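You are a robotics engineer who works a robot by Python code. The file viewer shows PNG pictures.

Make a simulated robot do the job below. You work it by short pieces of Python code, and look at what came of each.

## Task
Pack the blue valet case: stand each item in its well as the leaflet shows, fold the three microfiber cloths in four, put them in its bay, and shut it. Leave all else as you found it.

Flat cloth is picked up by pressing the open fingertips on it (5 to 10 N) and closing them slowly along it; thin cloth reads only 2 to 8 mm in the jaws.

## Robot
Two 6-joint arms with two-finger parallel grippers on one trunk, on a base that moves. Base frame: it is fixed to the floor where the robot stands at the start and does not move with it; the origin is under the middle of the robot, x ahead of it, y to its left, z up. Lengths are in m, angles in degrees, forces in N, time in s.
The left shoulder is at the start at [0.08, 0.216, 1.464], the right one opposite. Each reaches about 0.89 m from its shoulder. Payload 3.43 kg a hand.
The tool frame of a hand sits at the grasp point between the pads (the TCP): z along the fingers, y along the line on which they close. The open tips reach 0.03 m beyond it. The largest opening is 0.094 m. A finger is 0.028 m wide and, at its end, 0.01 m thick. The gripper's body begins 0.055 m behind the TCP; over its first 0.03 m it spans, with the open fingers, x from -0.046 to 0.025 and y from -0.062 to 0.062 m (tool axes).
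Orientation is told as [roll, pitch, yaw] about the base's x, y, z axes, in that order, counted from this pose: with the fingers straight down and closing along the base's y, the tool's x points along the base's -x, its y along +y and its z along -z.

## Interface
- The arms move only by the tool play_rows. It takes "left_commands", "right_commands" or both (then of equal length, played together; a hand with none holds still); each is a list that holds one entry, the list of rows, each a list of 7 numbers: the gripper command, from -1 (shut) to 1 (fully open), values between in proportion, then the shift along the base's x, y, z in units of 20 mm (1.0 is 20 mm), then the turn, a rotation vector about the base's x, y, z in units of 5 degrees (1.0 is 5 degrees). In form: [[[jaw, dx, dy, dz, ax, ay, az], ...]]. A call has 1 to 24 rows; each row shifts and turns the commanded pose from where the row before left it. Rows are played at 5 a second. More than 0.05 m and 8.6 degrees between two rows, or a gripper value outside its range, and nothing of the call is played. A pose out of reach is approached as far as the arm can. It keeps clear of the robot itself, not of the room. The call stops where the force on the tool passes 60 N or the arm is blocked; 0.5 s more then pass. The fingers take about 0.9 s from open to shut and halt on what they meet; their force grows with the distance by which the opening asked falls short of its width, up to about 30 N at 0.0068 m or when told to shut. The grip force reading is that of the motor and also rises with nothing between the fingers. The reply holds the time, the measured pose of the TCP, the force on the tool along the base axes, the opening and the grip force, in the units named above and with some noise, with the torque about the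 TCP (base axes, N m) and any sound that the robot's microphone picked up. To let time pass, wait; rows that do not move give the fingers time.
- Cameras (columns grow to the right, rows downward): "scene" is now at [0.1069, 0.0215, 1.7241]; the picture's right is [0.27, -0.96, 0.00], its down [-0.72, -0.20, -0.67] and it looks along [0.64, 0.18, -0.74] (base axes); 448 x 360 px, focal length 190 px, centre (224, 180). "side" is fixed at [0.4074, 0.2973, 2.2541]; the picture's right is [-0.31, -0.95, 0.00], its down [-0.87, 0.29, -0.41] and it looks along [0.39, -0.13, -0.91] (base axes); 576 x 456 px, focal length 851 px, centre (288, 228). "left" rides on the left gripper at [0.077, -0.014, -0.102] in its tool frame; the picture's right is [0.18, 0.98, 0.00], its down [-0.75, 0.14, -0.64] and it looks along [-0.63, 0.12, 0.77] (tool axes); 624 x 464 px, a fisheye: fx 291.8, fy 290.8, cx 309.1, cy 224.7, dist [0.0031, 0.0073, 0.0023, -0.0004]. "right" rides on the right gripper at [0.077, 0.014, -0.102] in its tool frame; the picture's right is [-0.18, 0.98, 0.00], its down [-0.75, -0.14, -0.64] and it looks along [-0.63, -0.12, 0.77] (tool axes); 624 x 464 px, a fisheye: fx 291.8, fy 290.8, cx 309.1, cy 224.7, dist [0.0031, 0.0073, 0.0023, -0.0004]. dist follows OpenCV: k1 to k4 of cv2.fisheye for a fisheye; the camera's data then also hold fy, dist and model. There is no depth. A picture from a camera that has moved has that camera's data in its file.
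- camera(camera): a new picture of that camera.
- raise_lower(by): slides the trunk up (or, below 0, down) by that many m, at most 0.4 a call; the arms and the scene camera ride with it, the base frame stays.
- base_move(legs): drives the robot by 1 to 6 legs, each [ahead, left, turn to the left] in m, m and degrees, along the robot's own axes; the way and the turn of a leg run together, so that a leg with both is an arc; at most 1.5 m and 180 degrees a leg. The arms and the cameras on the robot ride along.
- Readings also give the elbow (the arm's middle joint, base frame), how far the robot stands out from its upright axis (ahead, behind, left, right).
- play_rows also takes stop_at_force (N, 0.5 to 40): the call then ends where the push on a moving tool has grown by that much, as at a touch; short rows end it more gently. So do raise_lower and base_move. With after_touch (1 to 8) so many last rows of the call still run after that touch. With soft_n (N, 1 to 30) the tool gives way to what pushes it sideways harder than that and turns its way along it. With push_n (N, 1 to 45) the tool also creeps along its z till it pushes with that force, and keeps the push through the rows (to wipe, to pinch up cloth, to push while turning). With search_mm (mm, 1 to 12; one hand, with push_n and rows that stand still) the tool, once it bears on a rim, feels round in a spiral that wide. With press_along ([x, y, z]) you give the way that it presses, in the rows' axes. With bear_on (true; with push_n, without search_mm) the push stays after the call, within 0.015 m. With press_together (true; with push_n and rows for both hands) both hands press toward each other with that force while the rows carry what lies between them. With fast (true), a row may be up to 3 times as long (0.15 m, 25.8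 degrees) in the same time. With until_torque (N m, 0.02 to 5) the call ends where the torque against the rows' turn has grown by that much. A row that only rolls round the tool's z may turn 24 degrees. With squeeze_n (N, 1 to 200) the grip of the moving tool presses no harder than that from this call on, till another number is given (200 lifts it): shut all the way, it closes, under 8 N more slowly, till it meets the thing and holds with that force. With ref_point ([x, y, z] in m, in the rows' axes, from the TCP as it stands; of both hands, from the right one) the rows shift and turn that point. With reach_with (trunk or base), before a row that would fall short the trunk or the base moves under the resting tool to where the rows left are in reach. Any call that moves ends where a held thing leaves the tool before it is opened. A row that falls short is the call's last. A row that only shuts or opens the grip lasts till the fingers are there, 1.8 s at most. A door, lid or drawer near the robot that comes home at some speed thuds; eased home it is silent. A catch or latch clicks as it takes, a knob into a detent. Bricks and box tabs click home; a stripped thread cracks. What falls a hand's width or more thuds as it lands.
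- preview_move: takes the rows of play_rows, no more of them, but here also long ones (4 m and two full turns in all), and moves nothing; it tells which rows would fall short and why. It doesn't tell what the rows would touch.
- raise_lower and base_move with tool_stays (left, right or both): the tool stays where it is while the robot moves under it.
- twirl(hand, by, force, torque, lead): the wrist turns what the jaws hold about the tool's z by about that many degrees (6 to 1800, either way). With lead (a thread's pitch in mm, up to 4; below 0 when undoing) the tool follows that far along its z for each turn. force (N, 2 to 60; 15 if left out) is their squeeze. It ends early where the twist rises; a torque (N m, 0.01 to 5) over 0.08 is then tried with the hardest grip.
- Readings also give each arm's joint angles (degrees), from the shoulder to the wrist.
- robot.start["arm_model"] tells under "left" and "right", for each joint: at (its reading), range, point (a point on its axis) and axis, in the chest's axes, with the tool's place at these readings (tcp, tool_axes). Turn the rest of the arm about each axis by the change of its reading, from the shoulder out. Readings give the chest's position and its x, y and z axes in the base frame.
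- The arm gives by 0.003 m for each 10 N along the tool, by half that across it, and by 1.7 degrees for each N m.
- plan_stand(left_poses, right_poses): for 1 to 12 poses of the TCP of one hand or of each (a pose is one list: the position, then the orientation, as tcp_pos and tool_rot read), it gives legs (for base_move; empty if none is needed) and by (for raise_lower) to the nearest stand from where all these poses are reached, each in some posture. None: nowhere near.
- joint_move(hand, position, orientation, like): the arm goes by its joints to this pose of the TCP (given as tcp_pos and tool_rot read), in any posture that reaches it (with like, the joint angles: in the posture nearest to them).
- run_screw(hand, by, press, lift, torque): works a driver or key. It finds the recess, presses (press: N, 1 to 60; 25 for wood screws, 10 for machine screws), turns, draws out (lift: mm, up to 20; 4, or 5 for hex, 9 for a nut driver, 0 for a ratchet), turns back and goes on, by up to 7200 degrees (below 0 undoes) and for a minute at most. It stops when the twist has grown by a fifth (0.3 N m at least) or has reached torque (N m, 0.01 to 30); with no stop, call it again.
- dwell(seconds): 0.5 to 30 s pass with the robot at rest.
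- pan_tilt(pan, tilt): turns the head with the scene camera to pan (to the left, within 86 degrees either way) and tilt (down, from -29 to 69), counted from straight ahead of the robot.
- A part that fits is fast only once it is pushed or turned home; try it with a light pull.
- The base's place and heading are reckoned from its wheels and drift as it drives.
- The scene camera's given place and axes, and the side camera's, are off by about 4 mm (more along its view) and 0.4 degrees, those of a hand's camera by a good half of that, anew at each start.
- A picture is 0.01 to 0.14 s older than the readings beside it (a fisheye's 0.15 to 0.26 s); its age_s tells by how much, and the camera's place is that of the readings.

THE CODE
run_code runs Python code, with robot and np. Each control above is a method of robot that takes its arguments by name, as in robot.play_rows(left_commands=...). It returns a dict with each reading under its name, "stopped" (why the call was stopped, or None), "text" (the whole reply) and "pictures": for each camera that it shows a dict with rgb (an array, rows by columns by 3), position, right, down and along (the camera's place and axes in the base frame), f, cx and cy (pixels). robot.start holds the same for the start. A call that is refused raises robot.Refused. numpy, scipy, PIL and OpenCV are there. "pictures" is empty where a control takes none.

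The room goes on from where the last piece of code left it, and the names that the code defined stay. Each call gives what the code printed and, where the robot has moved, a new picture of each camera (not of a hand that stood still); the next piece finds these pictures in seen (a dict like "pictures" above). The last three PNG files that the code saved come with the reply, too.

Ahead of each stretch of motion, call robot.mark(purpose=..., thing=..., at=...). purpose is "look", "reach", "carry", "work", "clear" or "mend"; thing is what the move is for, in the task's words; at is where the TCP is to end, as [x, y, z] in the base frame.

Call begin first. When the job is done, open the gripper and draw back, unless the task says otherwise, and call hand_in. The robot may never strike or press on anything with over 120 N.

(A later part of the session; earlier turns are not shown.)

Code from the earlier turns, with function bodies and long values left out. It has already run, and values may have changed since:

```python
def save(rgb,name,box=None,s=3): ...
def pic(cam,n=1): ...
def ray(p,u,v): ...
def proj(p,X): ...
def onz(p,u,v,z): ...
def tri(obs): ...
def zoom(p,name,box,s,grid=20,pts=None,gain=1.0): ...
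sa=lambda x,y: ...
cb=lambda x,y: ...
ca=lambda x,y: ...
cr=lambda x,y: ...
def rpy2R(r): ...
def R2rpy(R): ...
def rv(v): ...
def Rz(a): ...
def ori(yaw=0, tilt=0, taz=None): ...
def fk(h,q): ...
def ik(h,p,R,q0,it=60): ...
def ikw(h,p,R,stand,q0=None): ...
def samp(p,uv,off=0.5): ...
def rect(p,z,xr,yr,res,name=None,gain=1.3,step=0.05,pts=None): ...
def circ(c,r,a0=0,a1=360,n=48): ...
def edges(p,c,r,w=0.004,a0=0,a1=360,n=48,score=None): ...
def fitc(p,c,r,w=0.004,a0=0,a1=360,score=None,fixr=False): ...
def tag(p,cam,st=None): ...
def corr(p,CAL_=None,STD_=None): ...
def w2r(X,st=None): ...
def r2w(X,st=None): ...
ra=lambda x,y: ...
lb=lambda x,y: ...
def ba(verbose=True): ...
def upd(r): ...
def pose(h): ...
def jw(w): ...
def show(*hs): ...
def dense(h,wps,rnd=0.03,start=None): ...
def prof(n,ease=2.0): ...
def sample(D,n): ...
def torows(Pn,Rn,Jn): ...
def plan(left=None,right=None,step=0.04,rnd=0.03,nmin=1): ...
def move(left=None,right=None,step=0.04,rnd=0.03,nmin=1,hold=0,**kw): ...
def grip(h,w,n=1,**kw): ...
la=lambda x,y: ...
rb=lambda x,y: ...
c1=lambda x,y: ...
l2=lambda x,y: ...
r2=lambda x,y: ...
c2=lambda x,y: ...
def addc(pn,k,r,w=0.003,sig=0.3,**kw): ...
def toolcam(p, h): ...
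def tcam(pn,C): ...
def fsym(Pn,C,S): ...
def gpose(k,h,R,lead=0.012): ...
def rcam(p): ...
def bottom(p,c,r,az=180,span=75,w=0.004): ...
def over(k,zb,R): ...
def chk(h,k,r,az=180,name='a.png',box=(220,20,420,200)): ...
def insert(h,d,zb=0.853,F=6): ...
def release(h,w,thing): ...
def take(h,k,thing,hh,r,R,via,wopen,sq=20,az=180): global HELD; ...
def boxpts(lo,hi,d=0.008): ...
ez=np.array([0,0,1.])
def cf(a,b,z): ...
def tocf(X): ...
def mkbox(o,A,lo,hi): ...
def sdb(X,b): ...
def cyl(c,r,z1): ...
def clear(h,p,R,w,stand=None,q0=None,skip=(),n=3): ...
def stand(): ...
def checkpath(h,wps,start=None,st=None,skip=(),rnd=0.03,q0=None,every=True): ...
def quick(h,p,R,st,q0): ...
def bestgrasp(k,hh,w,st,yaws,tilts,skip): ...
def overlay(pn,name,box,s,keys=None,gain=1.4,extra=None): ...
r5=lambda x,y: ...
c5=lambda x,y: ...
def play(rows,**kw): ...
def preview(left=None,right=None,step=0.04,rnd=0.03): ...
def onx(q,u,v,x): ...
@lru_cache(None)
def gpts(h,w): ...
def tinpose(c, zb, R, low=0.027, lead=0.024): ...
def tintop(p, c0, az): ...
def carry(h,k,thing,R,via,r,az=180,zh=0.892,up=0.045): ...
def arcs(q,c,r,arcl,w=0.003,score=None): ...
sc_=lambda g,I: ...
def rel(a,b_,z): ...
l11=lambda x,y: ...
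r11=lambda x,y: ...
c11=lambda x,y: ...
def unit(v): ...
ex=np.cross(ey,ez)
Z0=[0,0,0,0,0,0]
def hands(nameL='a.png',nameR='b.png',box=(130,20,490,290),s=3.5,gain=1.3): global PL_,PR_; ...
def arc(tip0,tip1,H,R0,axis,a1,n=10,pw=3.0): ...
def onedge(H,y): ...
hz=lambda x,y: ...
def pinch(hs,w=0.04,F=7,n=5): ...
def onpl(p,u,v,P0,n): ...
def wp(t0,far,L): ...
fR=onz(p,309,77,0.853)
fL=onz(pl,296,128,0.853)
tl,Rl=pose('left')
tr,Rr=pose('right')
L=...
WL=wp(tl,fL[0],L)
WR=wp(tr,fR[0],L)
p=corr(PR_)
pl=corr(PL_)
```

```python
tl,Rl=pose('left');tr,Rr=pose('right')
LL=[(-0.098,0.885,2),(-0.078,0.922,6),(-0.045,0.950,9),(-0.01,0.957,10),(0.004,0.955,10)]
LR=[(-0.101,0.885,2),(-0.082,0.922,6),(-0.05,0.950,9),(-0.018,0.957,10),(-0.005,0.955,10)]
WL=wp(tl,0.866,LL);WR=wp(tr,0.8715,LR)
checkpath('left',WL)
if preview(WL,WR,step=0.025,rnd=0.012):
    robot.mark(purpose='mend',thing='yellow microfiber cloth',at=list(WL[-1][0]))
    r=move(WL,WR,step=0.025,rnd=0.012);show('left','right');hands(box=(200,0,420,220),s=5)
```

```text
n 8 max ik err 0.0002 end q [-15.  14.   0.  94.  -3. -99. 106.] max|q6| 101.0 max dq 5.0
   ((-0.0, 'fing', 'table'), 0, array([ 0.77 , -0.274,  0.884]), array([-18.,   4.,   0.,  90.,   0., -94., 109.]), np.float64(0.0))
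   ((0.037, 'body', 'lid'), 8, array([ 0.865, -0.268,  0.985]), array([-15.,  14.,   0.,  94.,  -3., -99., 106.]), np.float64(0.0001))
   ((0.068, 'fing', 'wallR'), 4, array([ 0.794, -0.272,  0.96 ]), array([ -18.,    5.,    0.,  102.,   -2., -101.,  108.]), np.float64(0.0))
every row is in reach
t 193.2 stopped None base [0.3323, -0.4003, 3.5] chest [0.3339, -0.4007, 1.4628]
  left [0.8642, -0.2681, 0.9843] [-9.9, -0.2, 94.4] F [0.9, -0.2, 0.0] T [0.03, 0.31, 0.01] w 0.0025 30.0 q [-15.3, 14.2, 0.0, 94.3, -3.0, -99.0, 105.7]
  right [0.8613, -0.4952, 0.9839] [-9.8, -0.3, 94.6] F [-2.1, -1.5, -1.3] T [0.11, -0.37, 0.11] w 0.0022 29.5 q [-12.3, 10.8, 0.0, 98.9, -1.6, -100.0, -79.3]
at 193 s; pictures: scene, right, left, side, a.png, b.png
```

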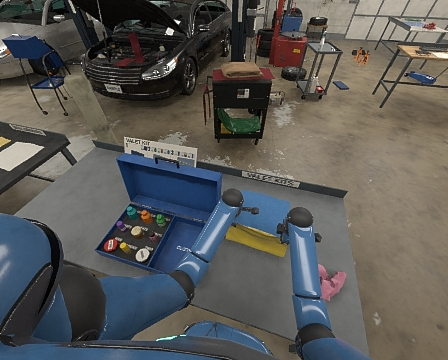

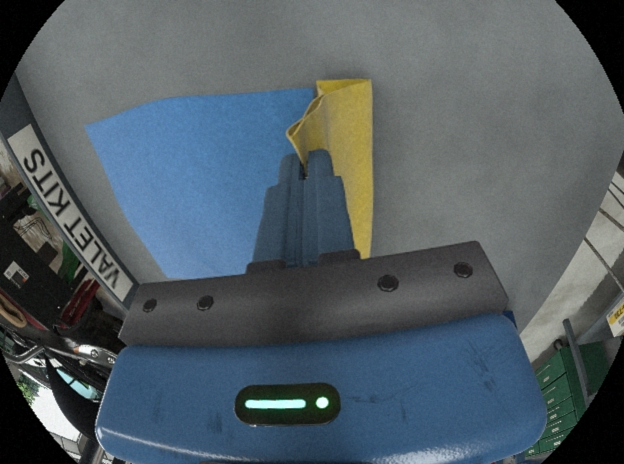

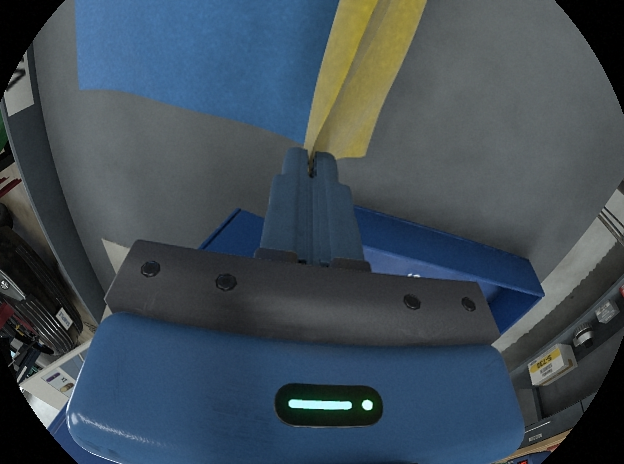

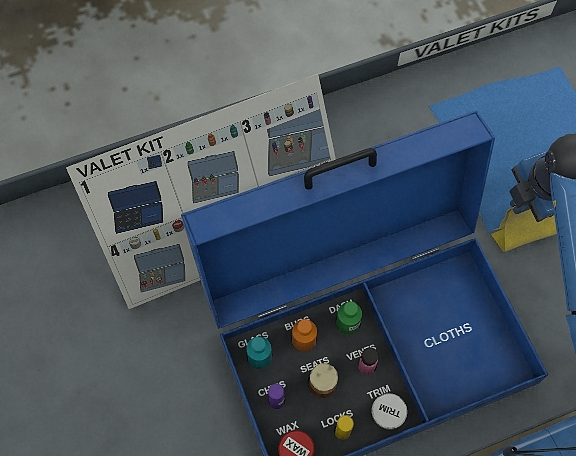

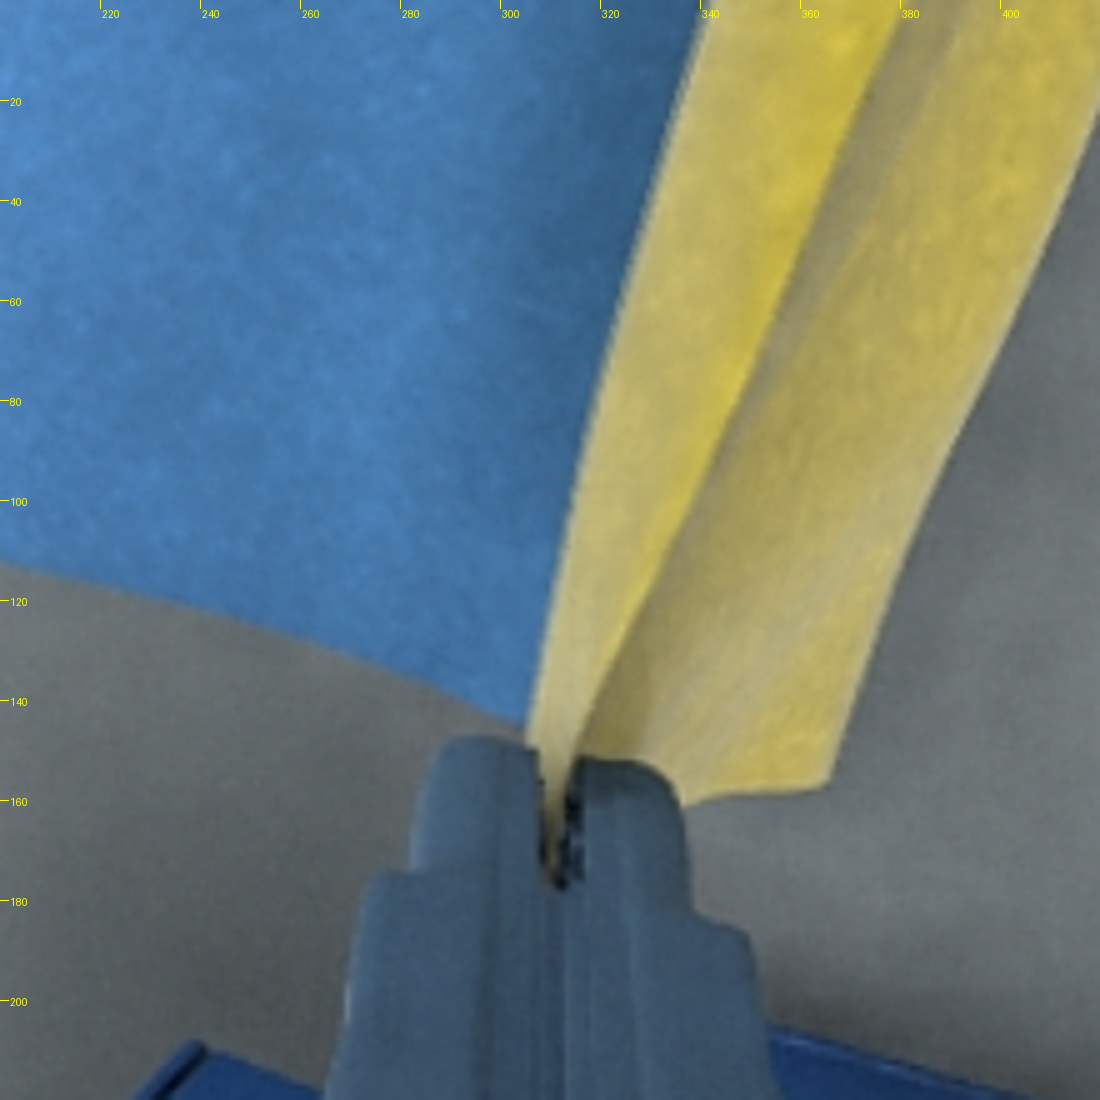

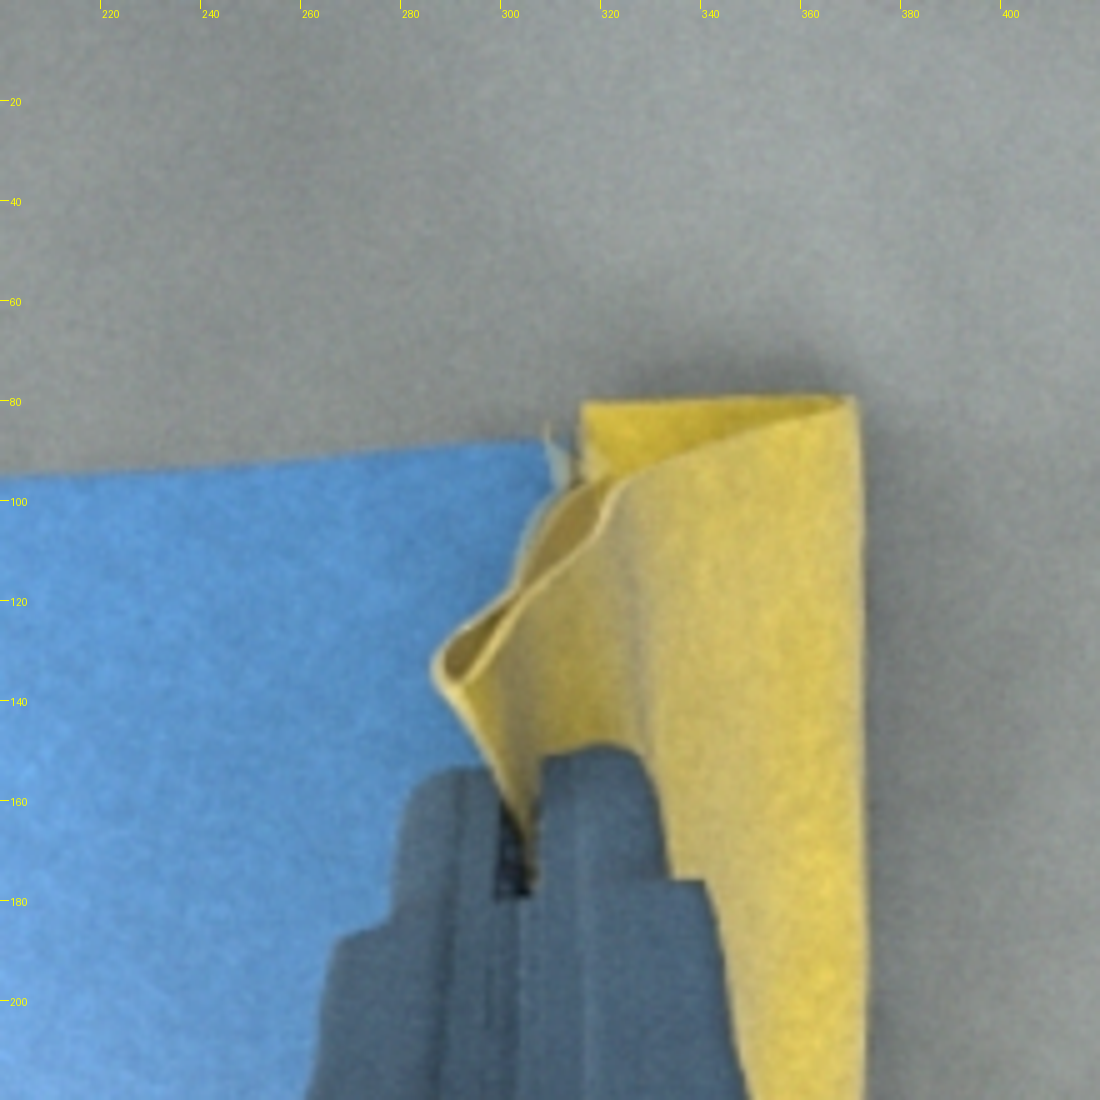

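```python
tl,Rl=pose('left');tr,Rr=pose('right')
LL=[(0.004,0.940,10),(-0.024,0.934,9),(-0.052,0.920,7),(-0.073,0.897,4),(-0.086,0.869,1),(-0.091,0.858,0),(-0.091,0.853,0)]
LR=[(-0.005,0.940,10),(-0.027,0.934,9),(-0.053,0.920,7),(-0.073,0.897,4),(-0.086,0.869,1),(-0.091,0.858,0),(-0.091,0.853,0)]
WL=wp(tl,0.866,LL);WR=wp(tr,0.8715,LR)
if preview(WL,WR,step=0.014,rnd=0.006):
    robot.mark(purpose='mend',thing='yellow microfiber cloth',at=list(WL[-1][0]))
    r=move(WL,WR,step=0.014,rnd=0.006);show('left','right');hands()
    p=corr(PR_);pl=corr(PL_)
    rect(pl,0.854,(0.70,0.92),(-0.42,-0.20),0.00025,'a.png',step=0.02,gain=1.1)
    rect(p,0.854,(0.70,0.92),(-0.60,-0.38),0.00025,'b.png',step=0.02,gain=1.1)
```

```text
every row is in reach
t 198.0 stopped None base [0.3323, -0.4003, 3.5] chest [0.334, -0.4007, 1.4628]
  left [0.7754, -0.2739, 0.8827] [0.0, -0.1, 94.8] F [1.9, -0.6, 0.7] T [0.11, 0.4, 0.07] w 0.0025 30.3 q [-17.4, 4.7, 0.0, 88.9, -0.1, -93.7, 108.8]
  right [0.7803, -0.5004, 0.8832] [-0.4, 0.3, 94.6] F [-0.5, -1.1, 0.7] T [0.12, -0.18, 0.11] w 0.0022 29.9 q [-14.3, 2.1, 0.0, 92.1, -0.4, -93.9, -77.0]
at 198 s; pictures: scene, right, left, side, a.png, b.png
```

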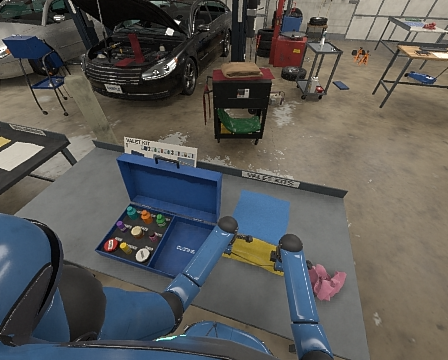

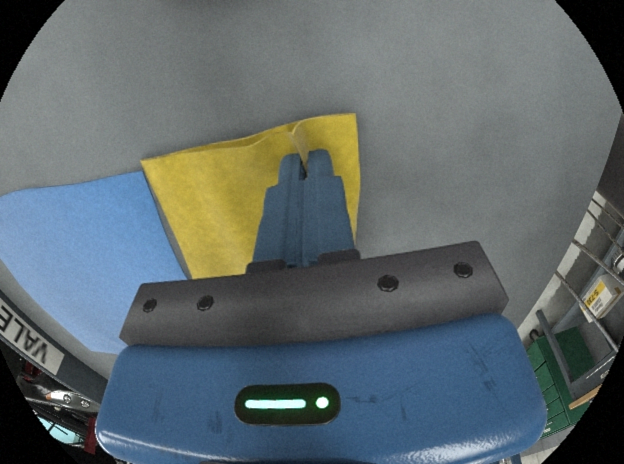

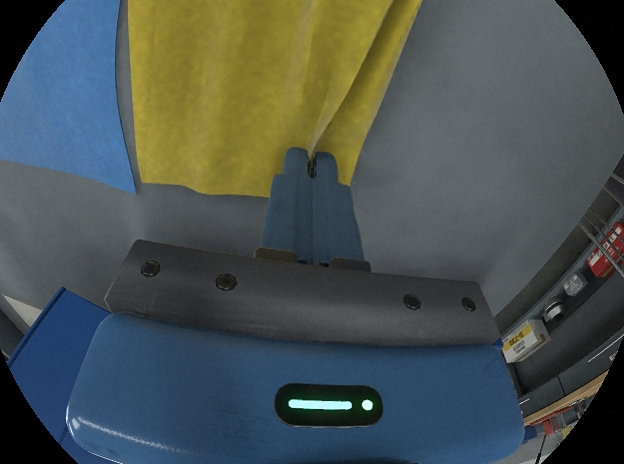

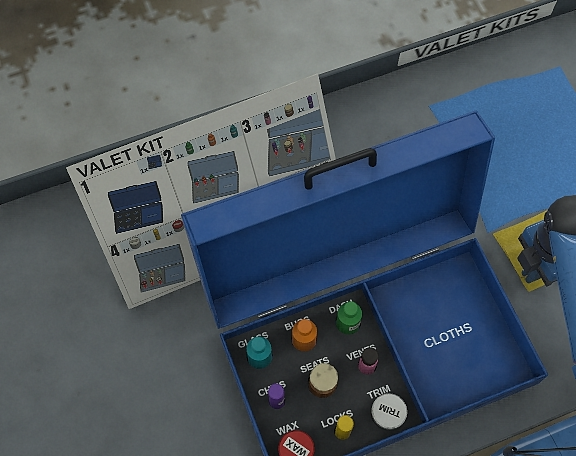

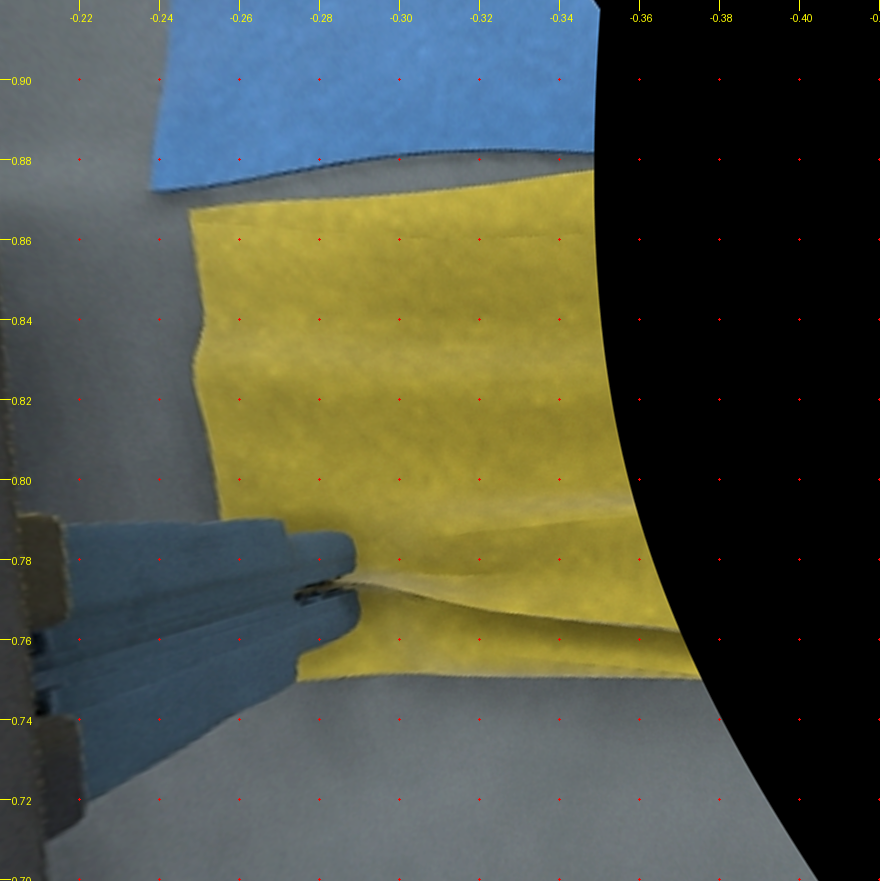

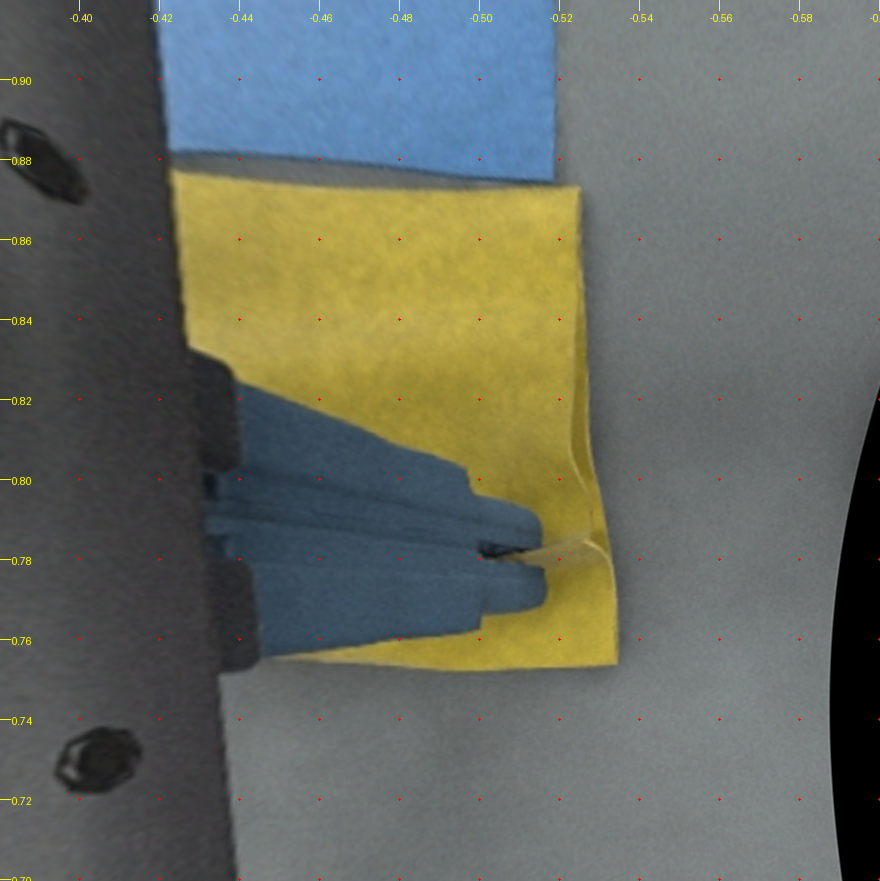

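```python
robot.mark(purpose='clear',thing='yellow microfiber cloth',at=list(pose('left')[0]-ex*0.021+ez*0.03))
ws=np.linspace(0,0.044,7)[1:]
def rows_(dz):
    R=[[jw(0.006),0,0,dz/0.02,0,0,0]]
    for w in np.linspace(0.006,0.044,6)[1:]:R.append([jw(w)]+list(-ex*0.021/5/0.02)+[0,0,0])
    R+=[[jw(0.044)]+Z0]
    return R
r=play({'left':rows_(-0.0012),'right':rows_(-0.0016)});show('left','right');hands()
p=corr(PR_);pl=corr(PL_)
rect(pl,0.854,(0.68,0.90),(-0.42,-0.20),0.00025,'a.png',step=0.02,gain=1.1)
_=rect(p,0.854,(0.68,0.90),(-0.60,-0.38),0.00025,'b.png',step=0.02,gain=1.1)
```

```text
t 199.5 stopped None base [0.3323, -0.4003, 3.5] chest [0.3337, -0.4007, 1.4628]
  left [0.7542, -0.2749, 0.882] [-0.3, -0.1, 94.6] F [-0.5, -1.1, 3.7] T [0.03, 0.05, -0.02] w 0.044 0.2 q [-18.4, 1.3, 0.0, 92.8, -0.2, -93.8, 109.7]
  right [0.7593, -0.5017, 0.8827] [-0.3, 0.1, 94.6] F [1.3, -1.2, 1.9] T [0.24, -0.04, 0.04] w 0.0437 0.1 q [-15.0, -1.1, 0.0, 95.6, -0.2, -94.2, -76.3]
at 200 s; pictures: scene, right, left, side, a.png, b.png
```

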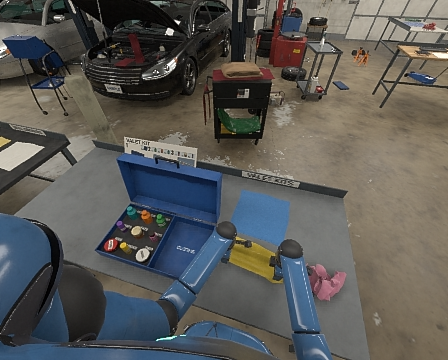

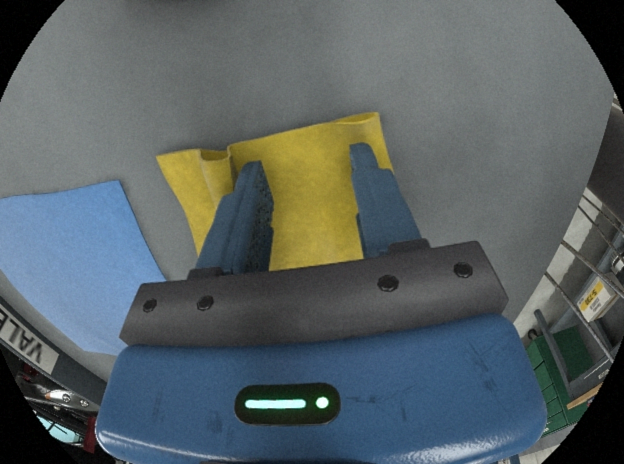

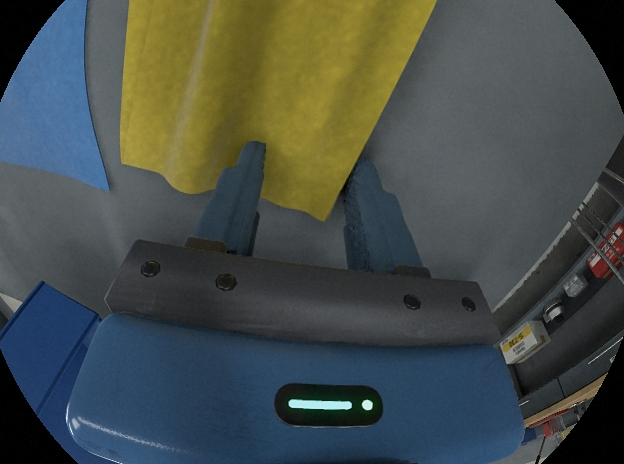

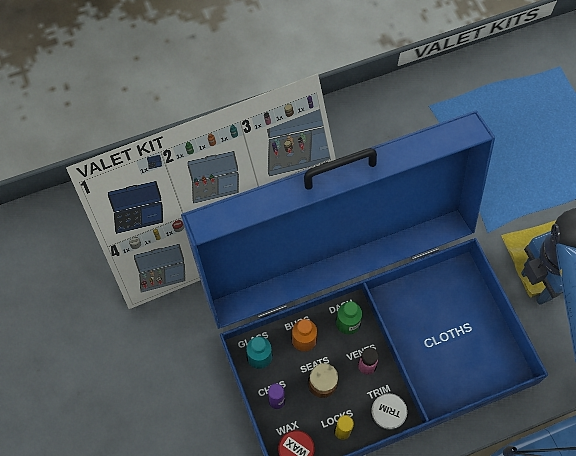

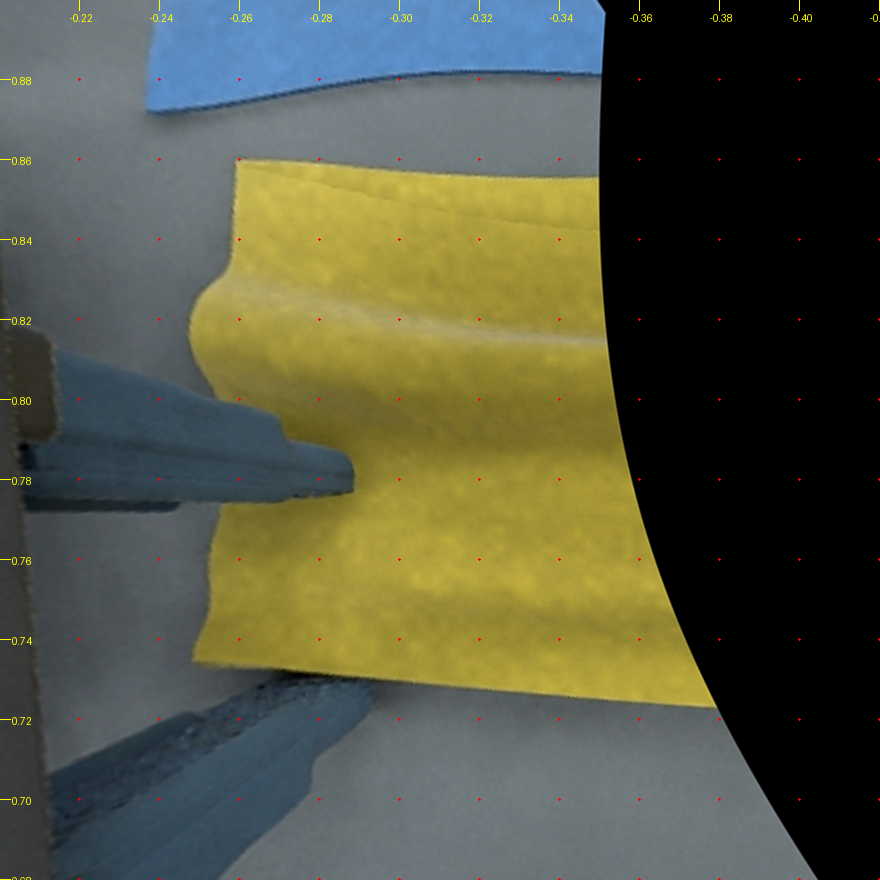

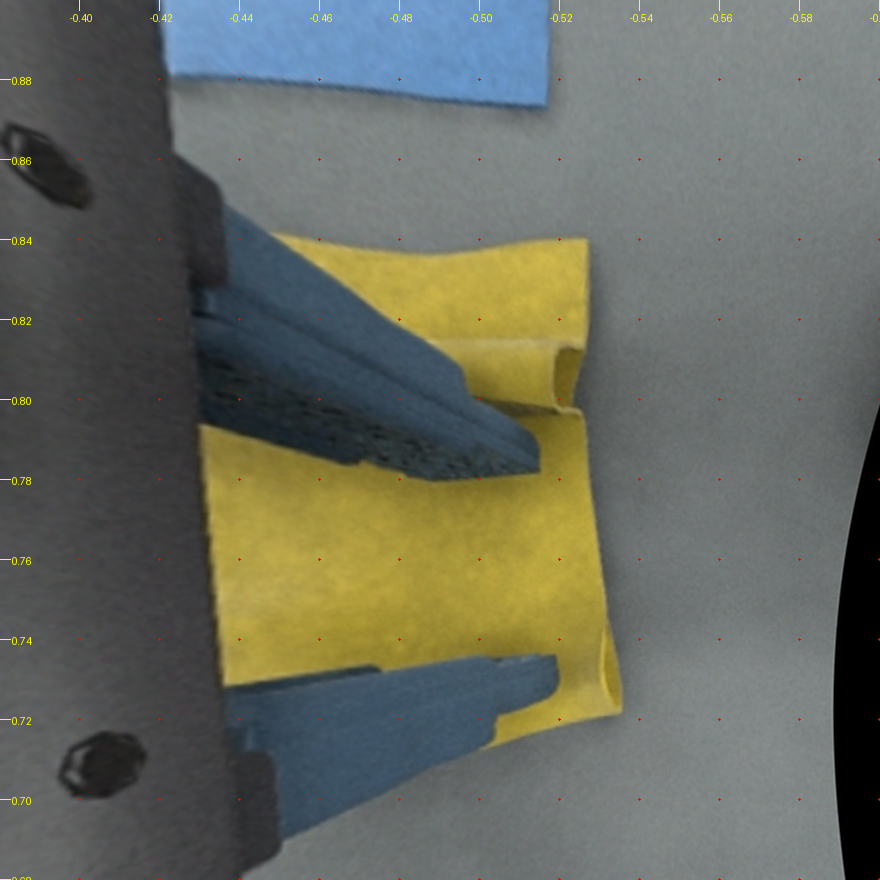

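```python
tl,Rl=pose('left');tr,Rr=pose('right')
Rm=ori(86.5,0)
gL=np.array([0.7505,-0.284,0.8845]);gR=np.array([0.739,-0.495,0.8845])
WL=[(tl+ez*0.014,Rl,jw(0.044)),(gL+ez*0.012,Rm,jw(0.027)),(gL,Rm,jw(0.027))]
WR=[(tr+ez*0.014,Rr,jw(0.044)),(gR+ez*0.012,Rm,jw(0.027)),(gR,Rm,jw(0.027))]
robot.mark(purpose='mend',thing='yellow microfiber cloth',at=list(gL))
r=move(WL,WR,step=0.014,rnd=0.004);show('left','right');hands()
p=corr(PR_);pl=corr(PL_)
rect(pl,0.854,(0.68,0.90),(-0.42,-0.20),0.00025,'a.png',step=0.02,gain=1.1)
_=rect(p,0.854,(0.68,0.90),(-0.60,-0.38),0.00025,'b.png',step=0.02,gain=1.1)
```

```text
t 201.5 stopped None base [0.3324, -0.4003, 3.5] chest [0.334, -0.4007, 1.4628]
  left [0.7504, -0.2845, 0.8834] [0.2, 0.0, 86.6] F [1.2, 0.7, 1.5] T [0.1, 0.31, 0.08] w 0.0275 0.1 q [-19.9, 1.3, 0.0, 93.0, 0.0, -94.5, 103.1]
  right [0.739, -0.4951, 0.8836] [0.1, -0.1, 86.7] F [-1.1, -0.9, 1.8] T [0.05, -0.25, 0.16] w 0.027 0.0 q [-17.0, -3.6, 0.0, 98.4, 0.1, -94.9, -66.4]
at 201 s; pictures: scene, right, left, side, a.png, b.png
```

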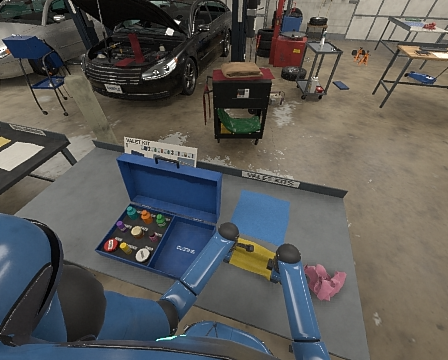

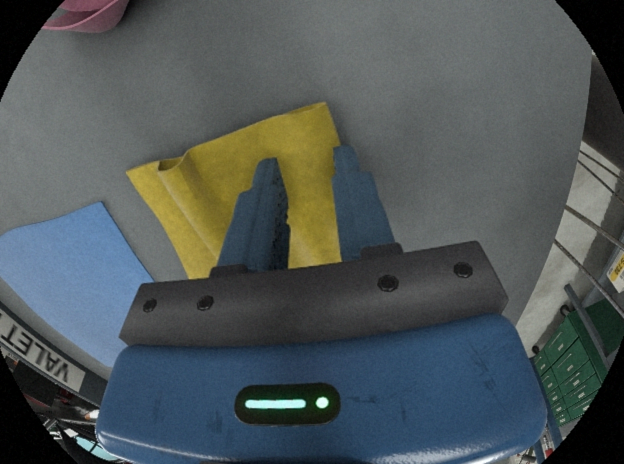

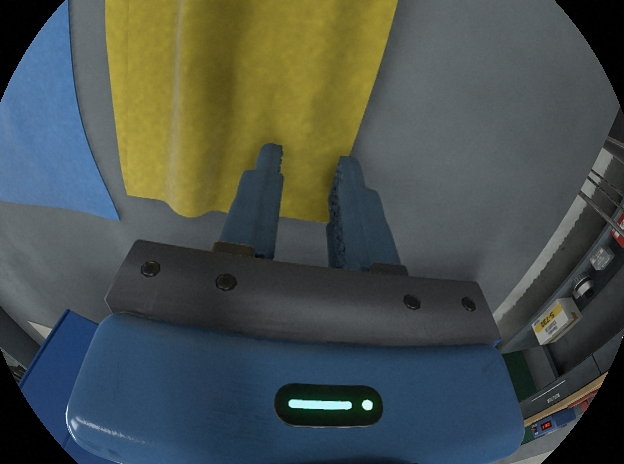

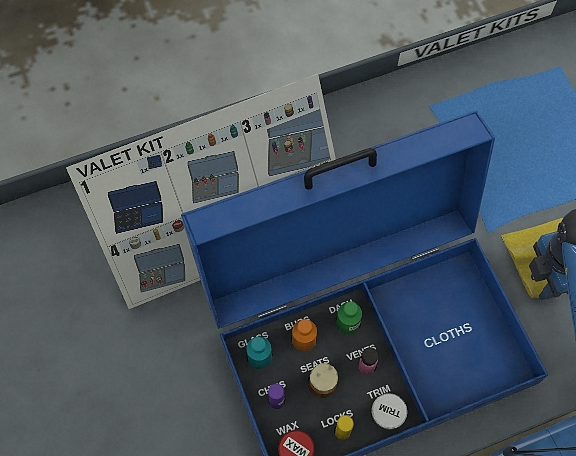

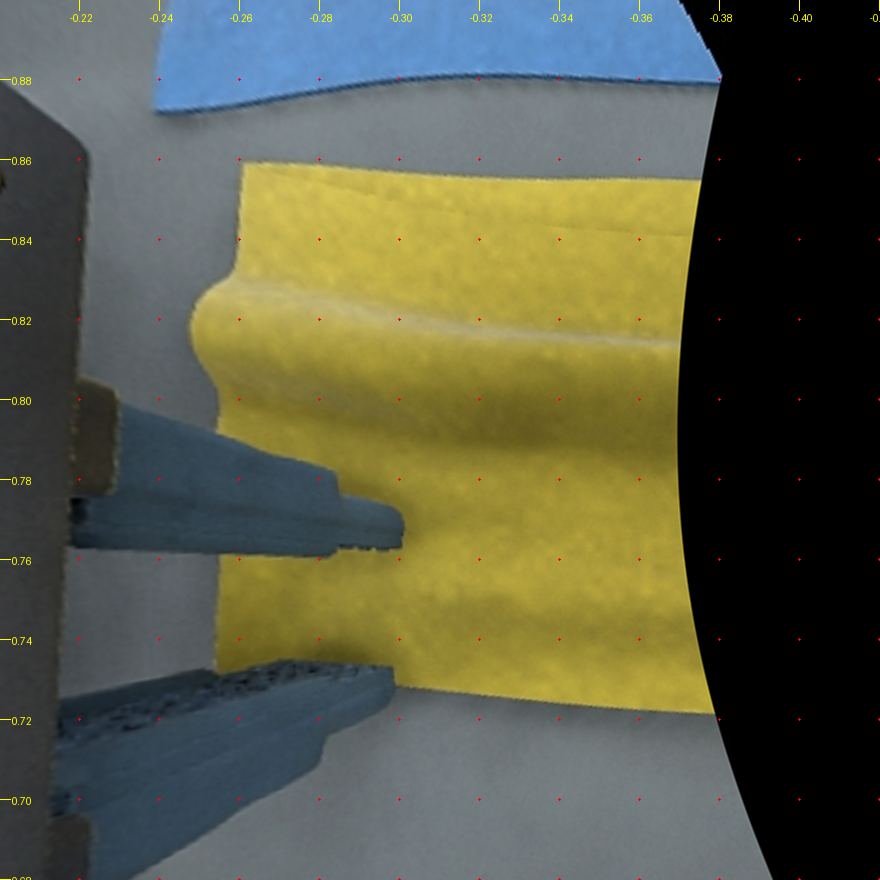

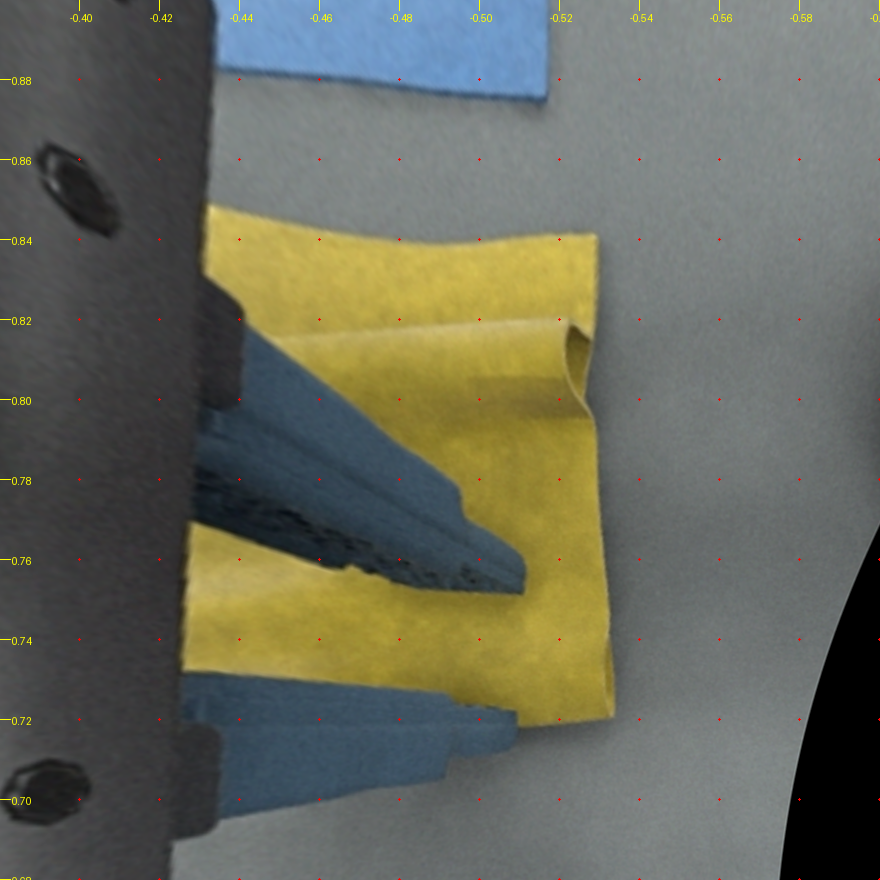

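```python
hs=('left','right')
r=play({h:[[jw(0.027)]+Z0]*3 for h in hs},push_n=7,squeeze_n=200);show(*hs)
r=play({h:[[jw(0.020)]+Z0,[jw(0.013)]+Z0] for h in hs},push_n=7);show(*hs)
r=play({h:[[-1]+Z0] for h in hs});show(*hs)
hands()
```

```text
t 203.2 stopped None base [0.3323, -0.4003, 3.5] chest [0.3328, -0.4008, 1.4628]
  left [0.7505, -0.2846, 0.8818] [0.3, 0.0, 86.6] F [0.5, 1.5, 5.1] T [-0.11, 0.17, 0.05] w 0.0272 0.0 q [-19.8, 1.6, 0.0, 92.4, 0.1, -94.3, 103.1]
  right [0.7389, -0.4951, 0.8821] [-0.1, 0.0, 86.7] F [-1.9, -1.3, 6.5] T [-0.03, -0.37, 0.08] w 0.027 0.1 q [-17.0, -3.6, 0.0, 98.1, -0.1, -94.4, -66.3]
t 204.6 stopped None base [0.3323, -0.4003, 3.5] chest [0.3333, -0.4007, 1.4628]
  left [0.7508, -0.2845, 0.8819] [0.1, 0.2, 86.6] F [2.2, -1.0, 5.1] T [0.23, 0.2, 0.12] w 0.0115 2.2 q [-19.7, 1.4, 0.0, 92.6, 0.2, -94.1, 103.0]
  right [0.7394, -0.4949, 0.8822] [0.2, 0.0, 86.7] F [-2.0, -1.1, 6.4] T [0.23, -0.4, 0.16] w 0.0115 2.5 q [-17.0, -3.4, 0.0, 98.0, 0.1, -94.7, -66.3]
t 209.8 stopped None base [0.3323, -0.4003, 3.5] chest [0.333, -0.4006, 1.4628]
  left [0.7514, -0.2845, 0.8818] [0.1, 0.3, 86.5] F [1.8, -0.3, 6.5] T [0.2, 0.13, 0.15] w 0.0015 2.2 q [-19.6, 1.6, 0.0, 92.4, 0.4, -94.1, 102.9]
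  right [0.7389, -0.4946, 0.8822] [0.0, -0.1, 86.6] F [-2.7, 0.3, 5.7] T [0.27, -0.3, -0.01] w 0.0025 4.6 q [-17.0, -3.5, 0.0, 98.1, 0.1, -94.5, -66.3]
at 210 s; pictures: scene, right, left, side, a.png, b.png
```

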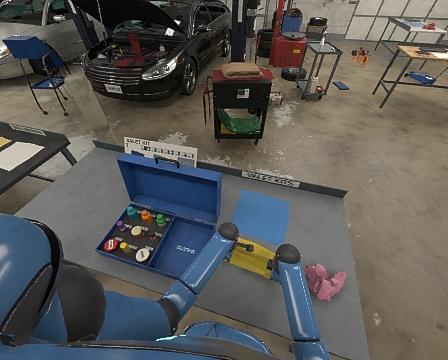

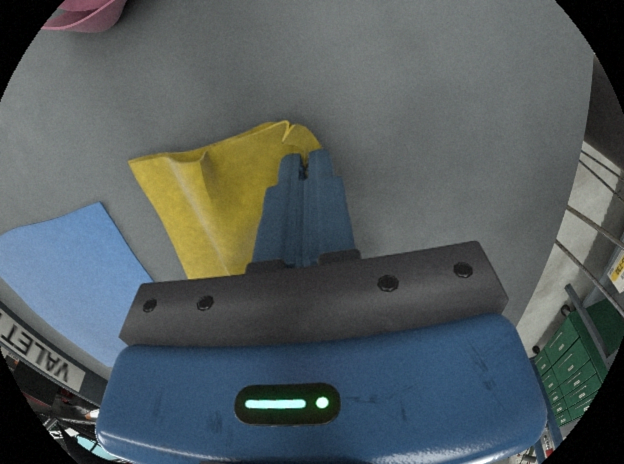

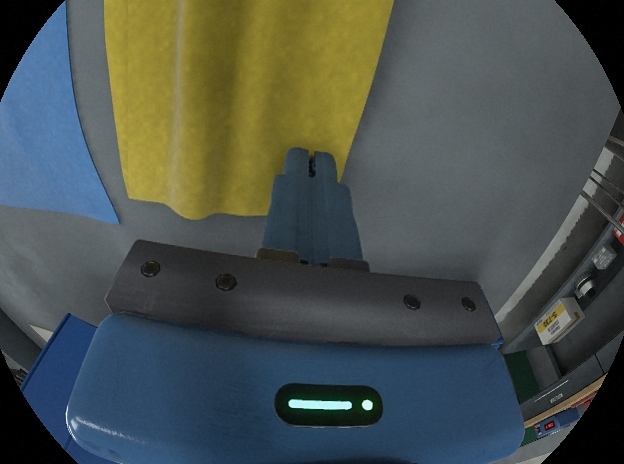

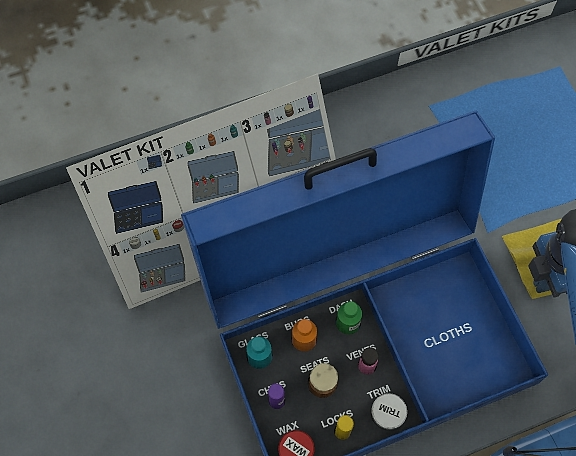

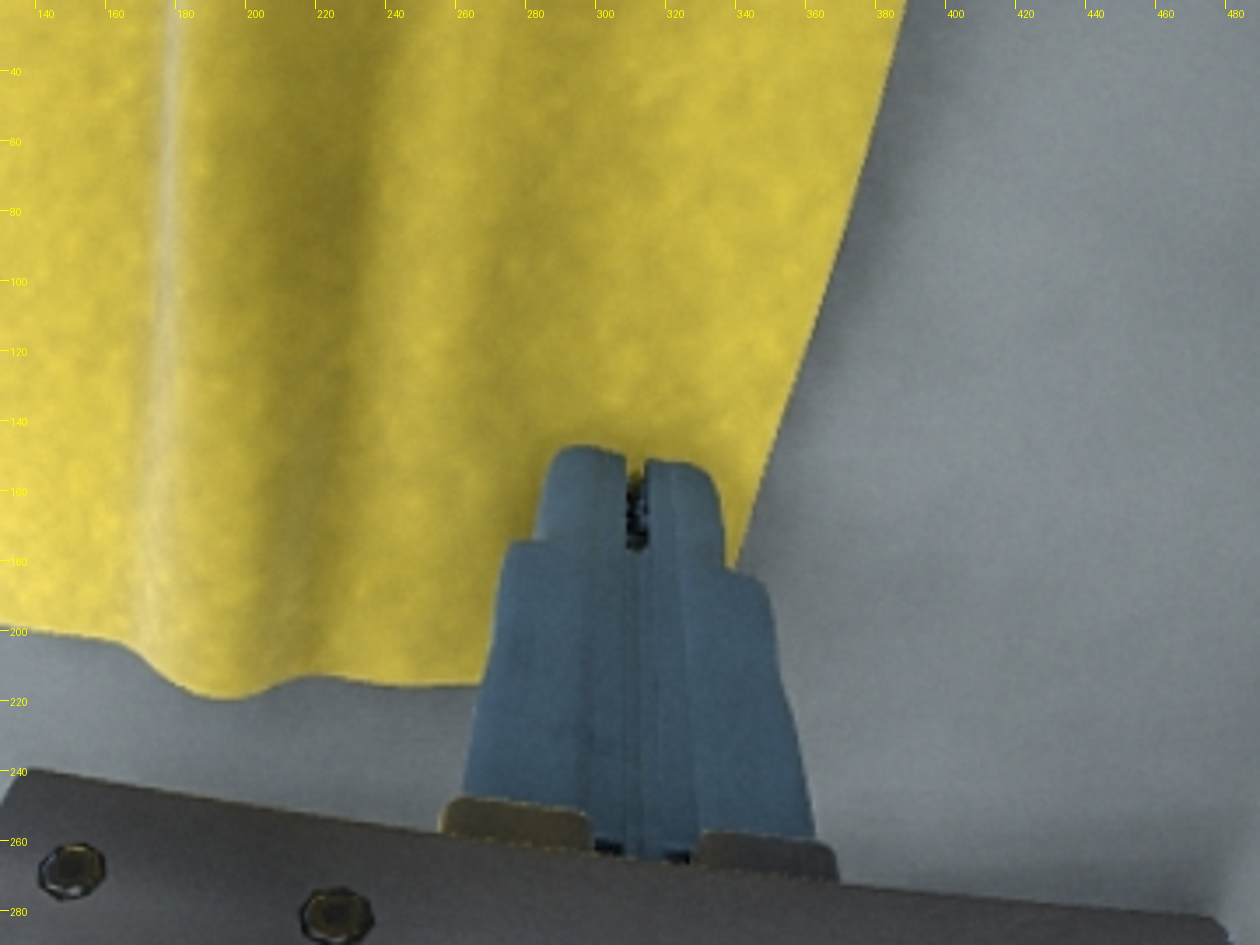

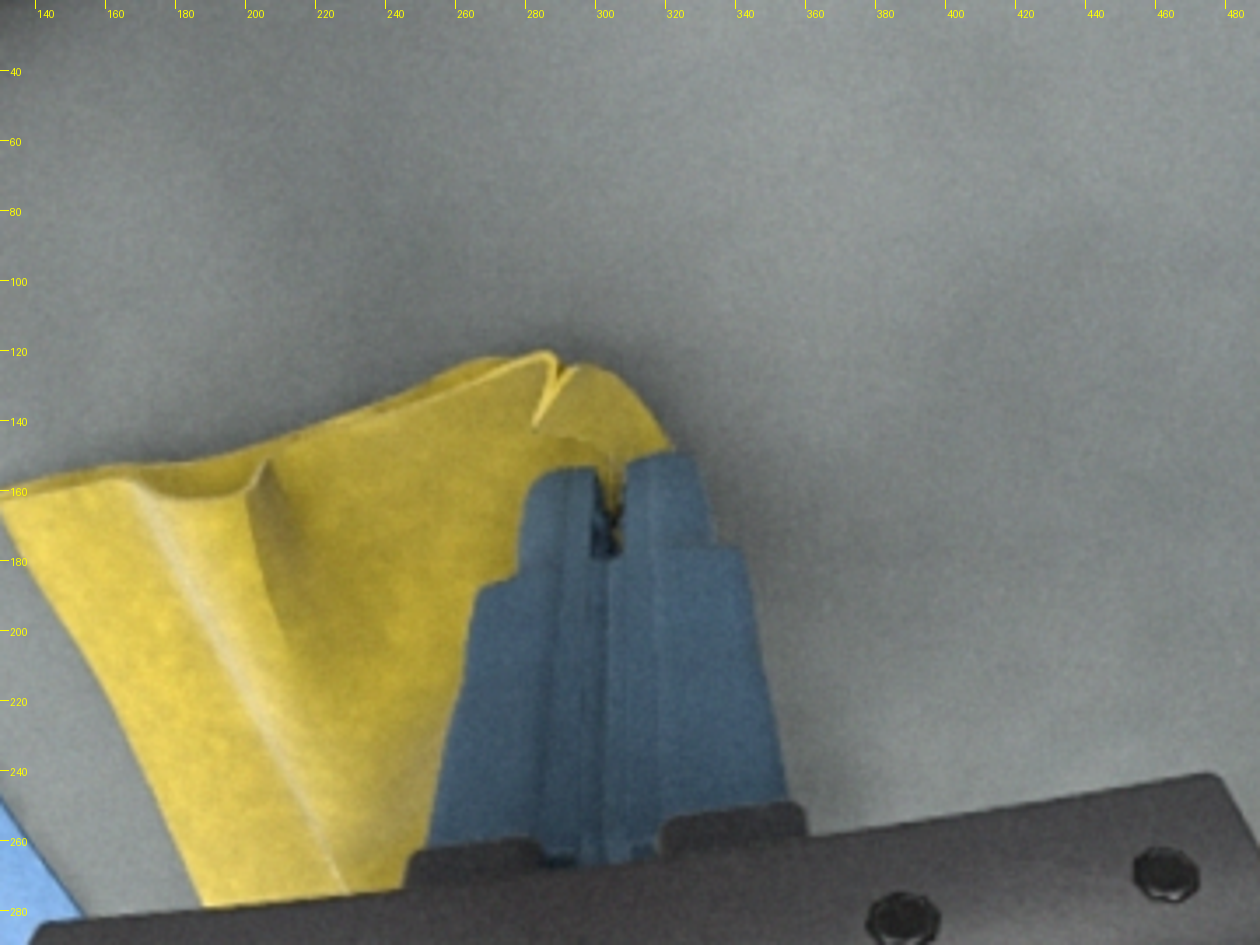

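```python
p=corr(PR_);pl=corr(PL_)
rect(pl,0.856,(0.68,0.90),(-0.42,-0.20),0.00025,'a.png',step=0.02,gain=1.1)
_=rect(p,0.856,(0.68,0.90),(-0.60,-0.38),0.00025,'b.png',step=0.02,gain=1.1)
```

```text
at 210 s; pictures: a.png, b.png
```

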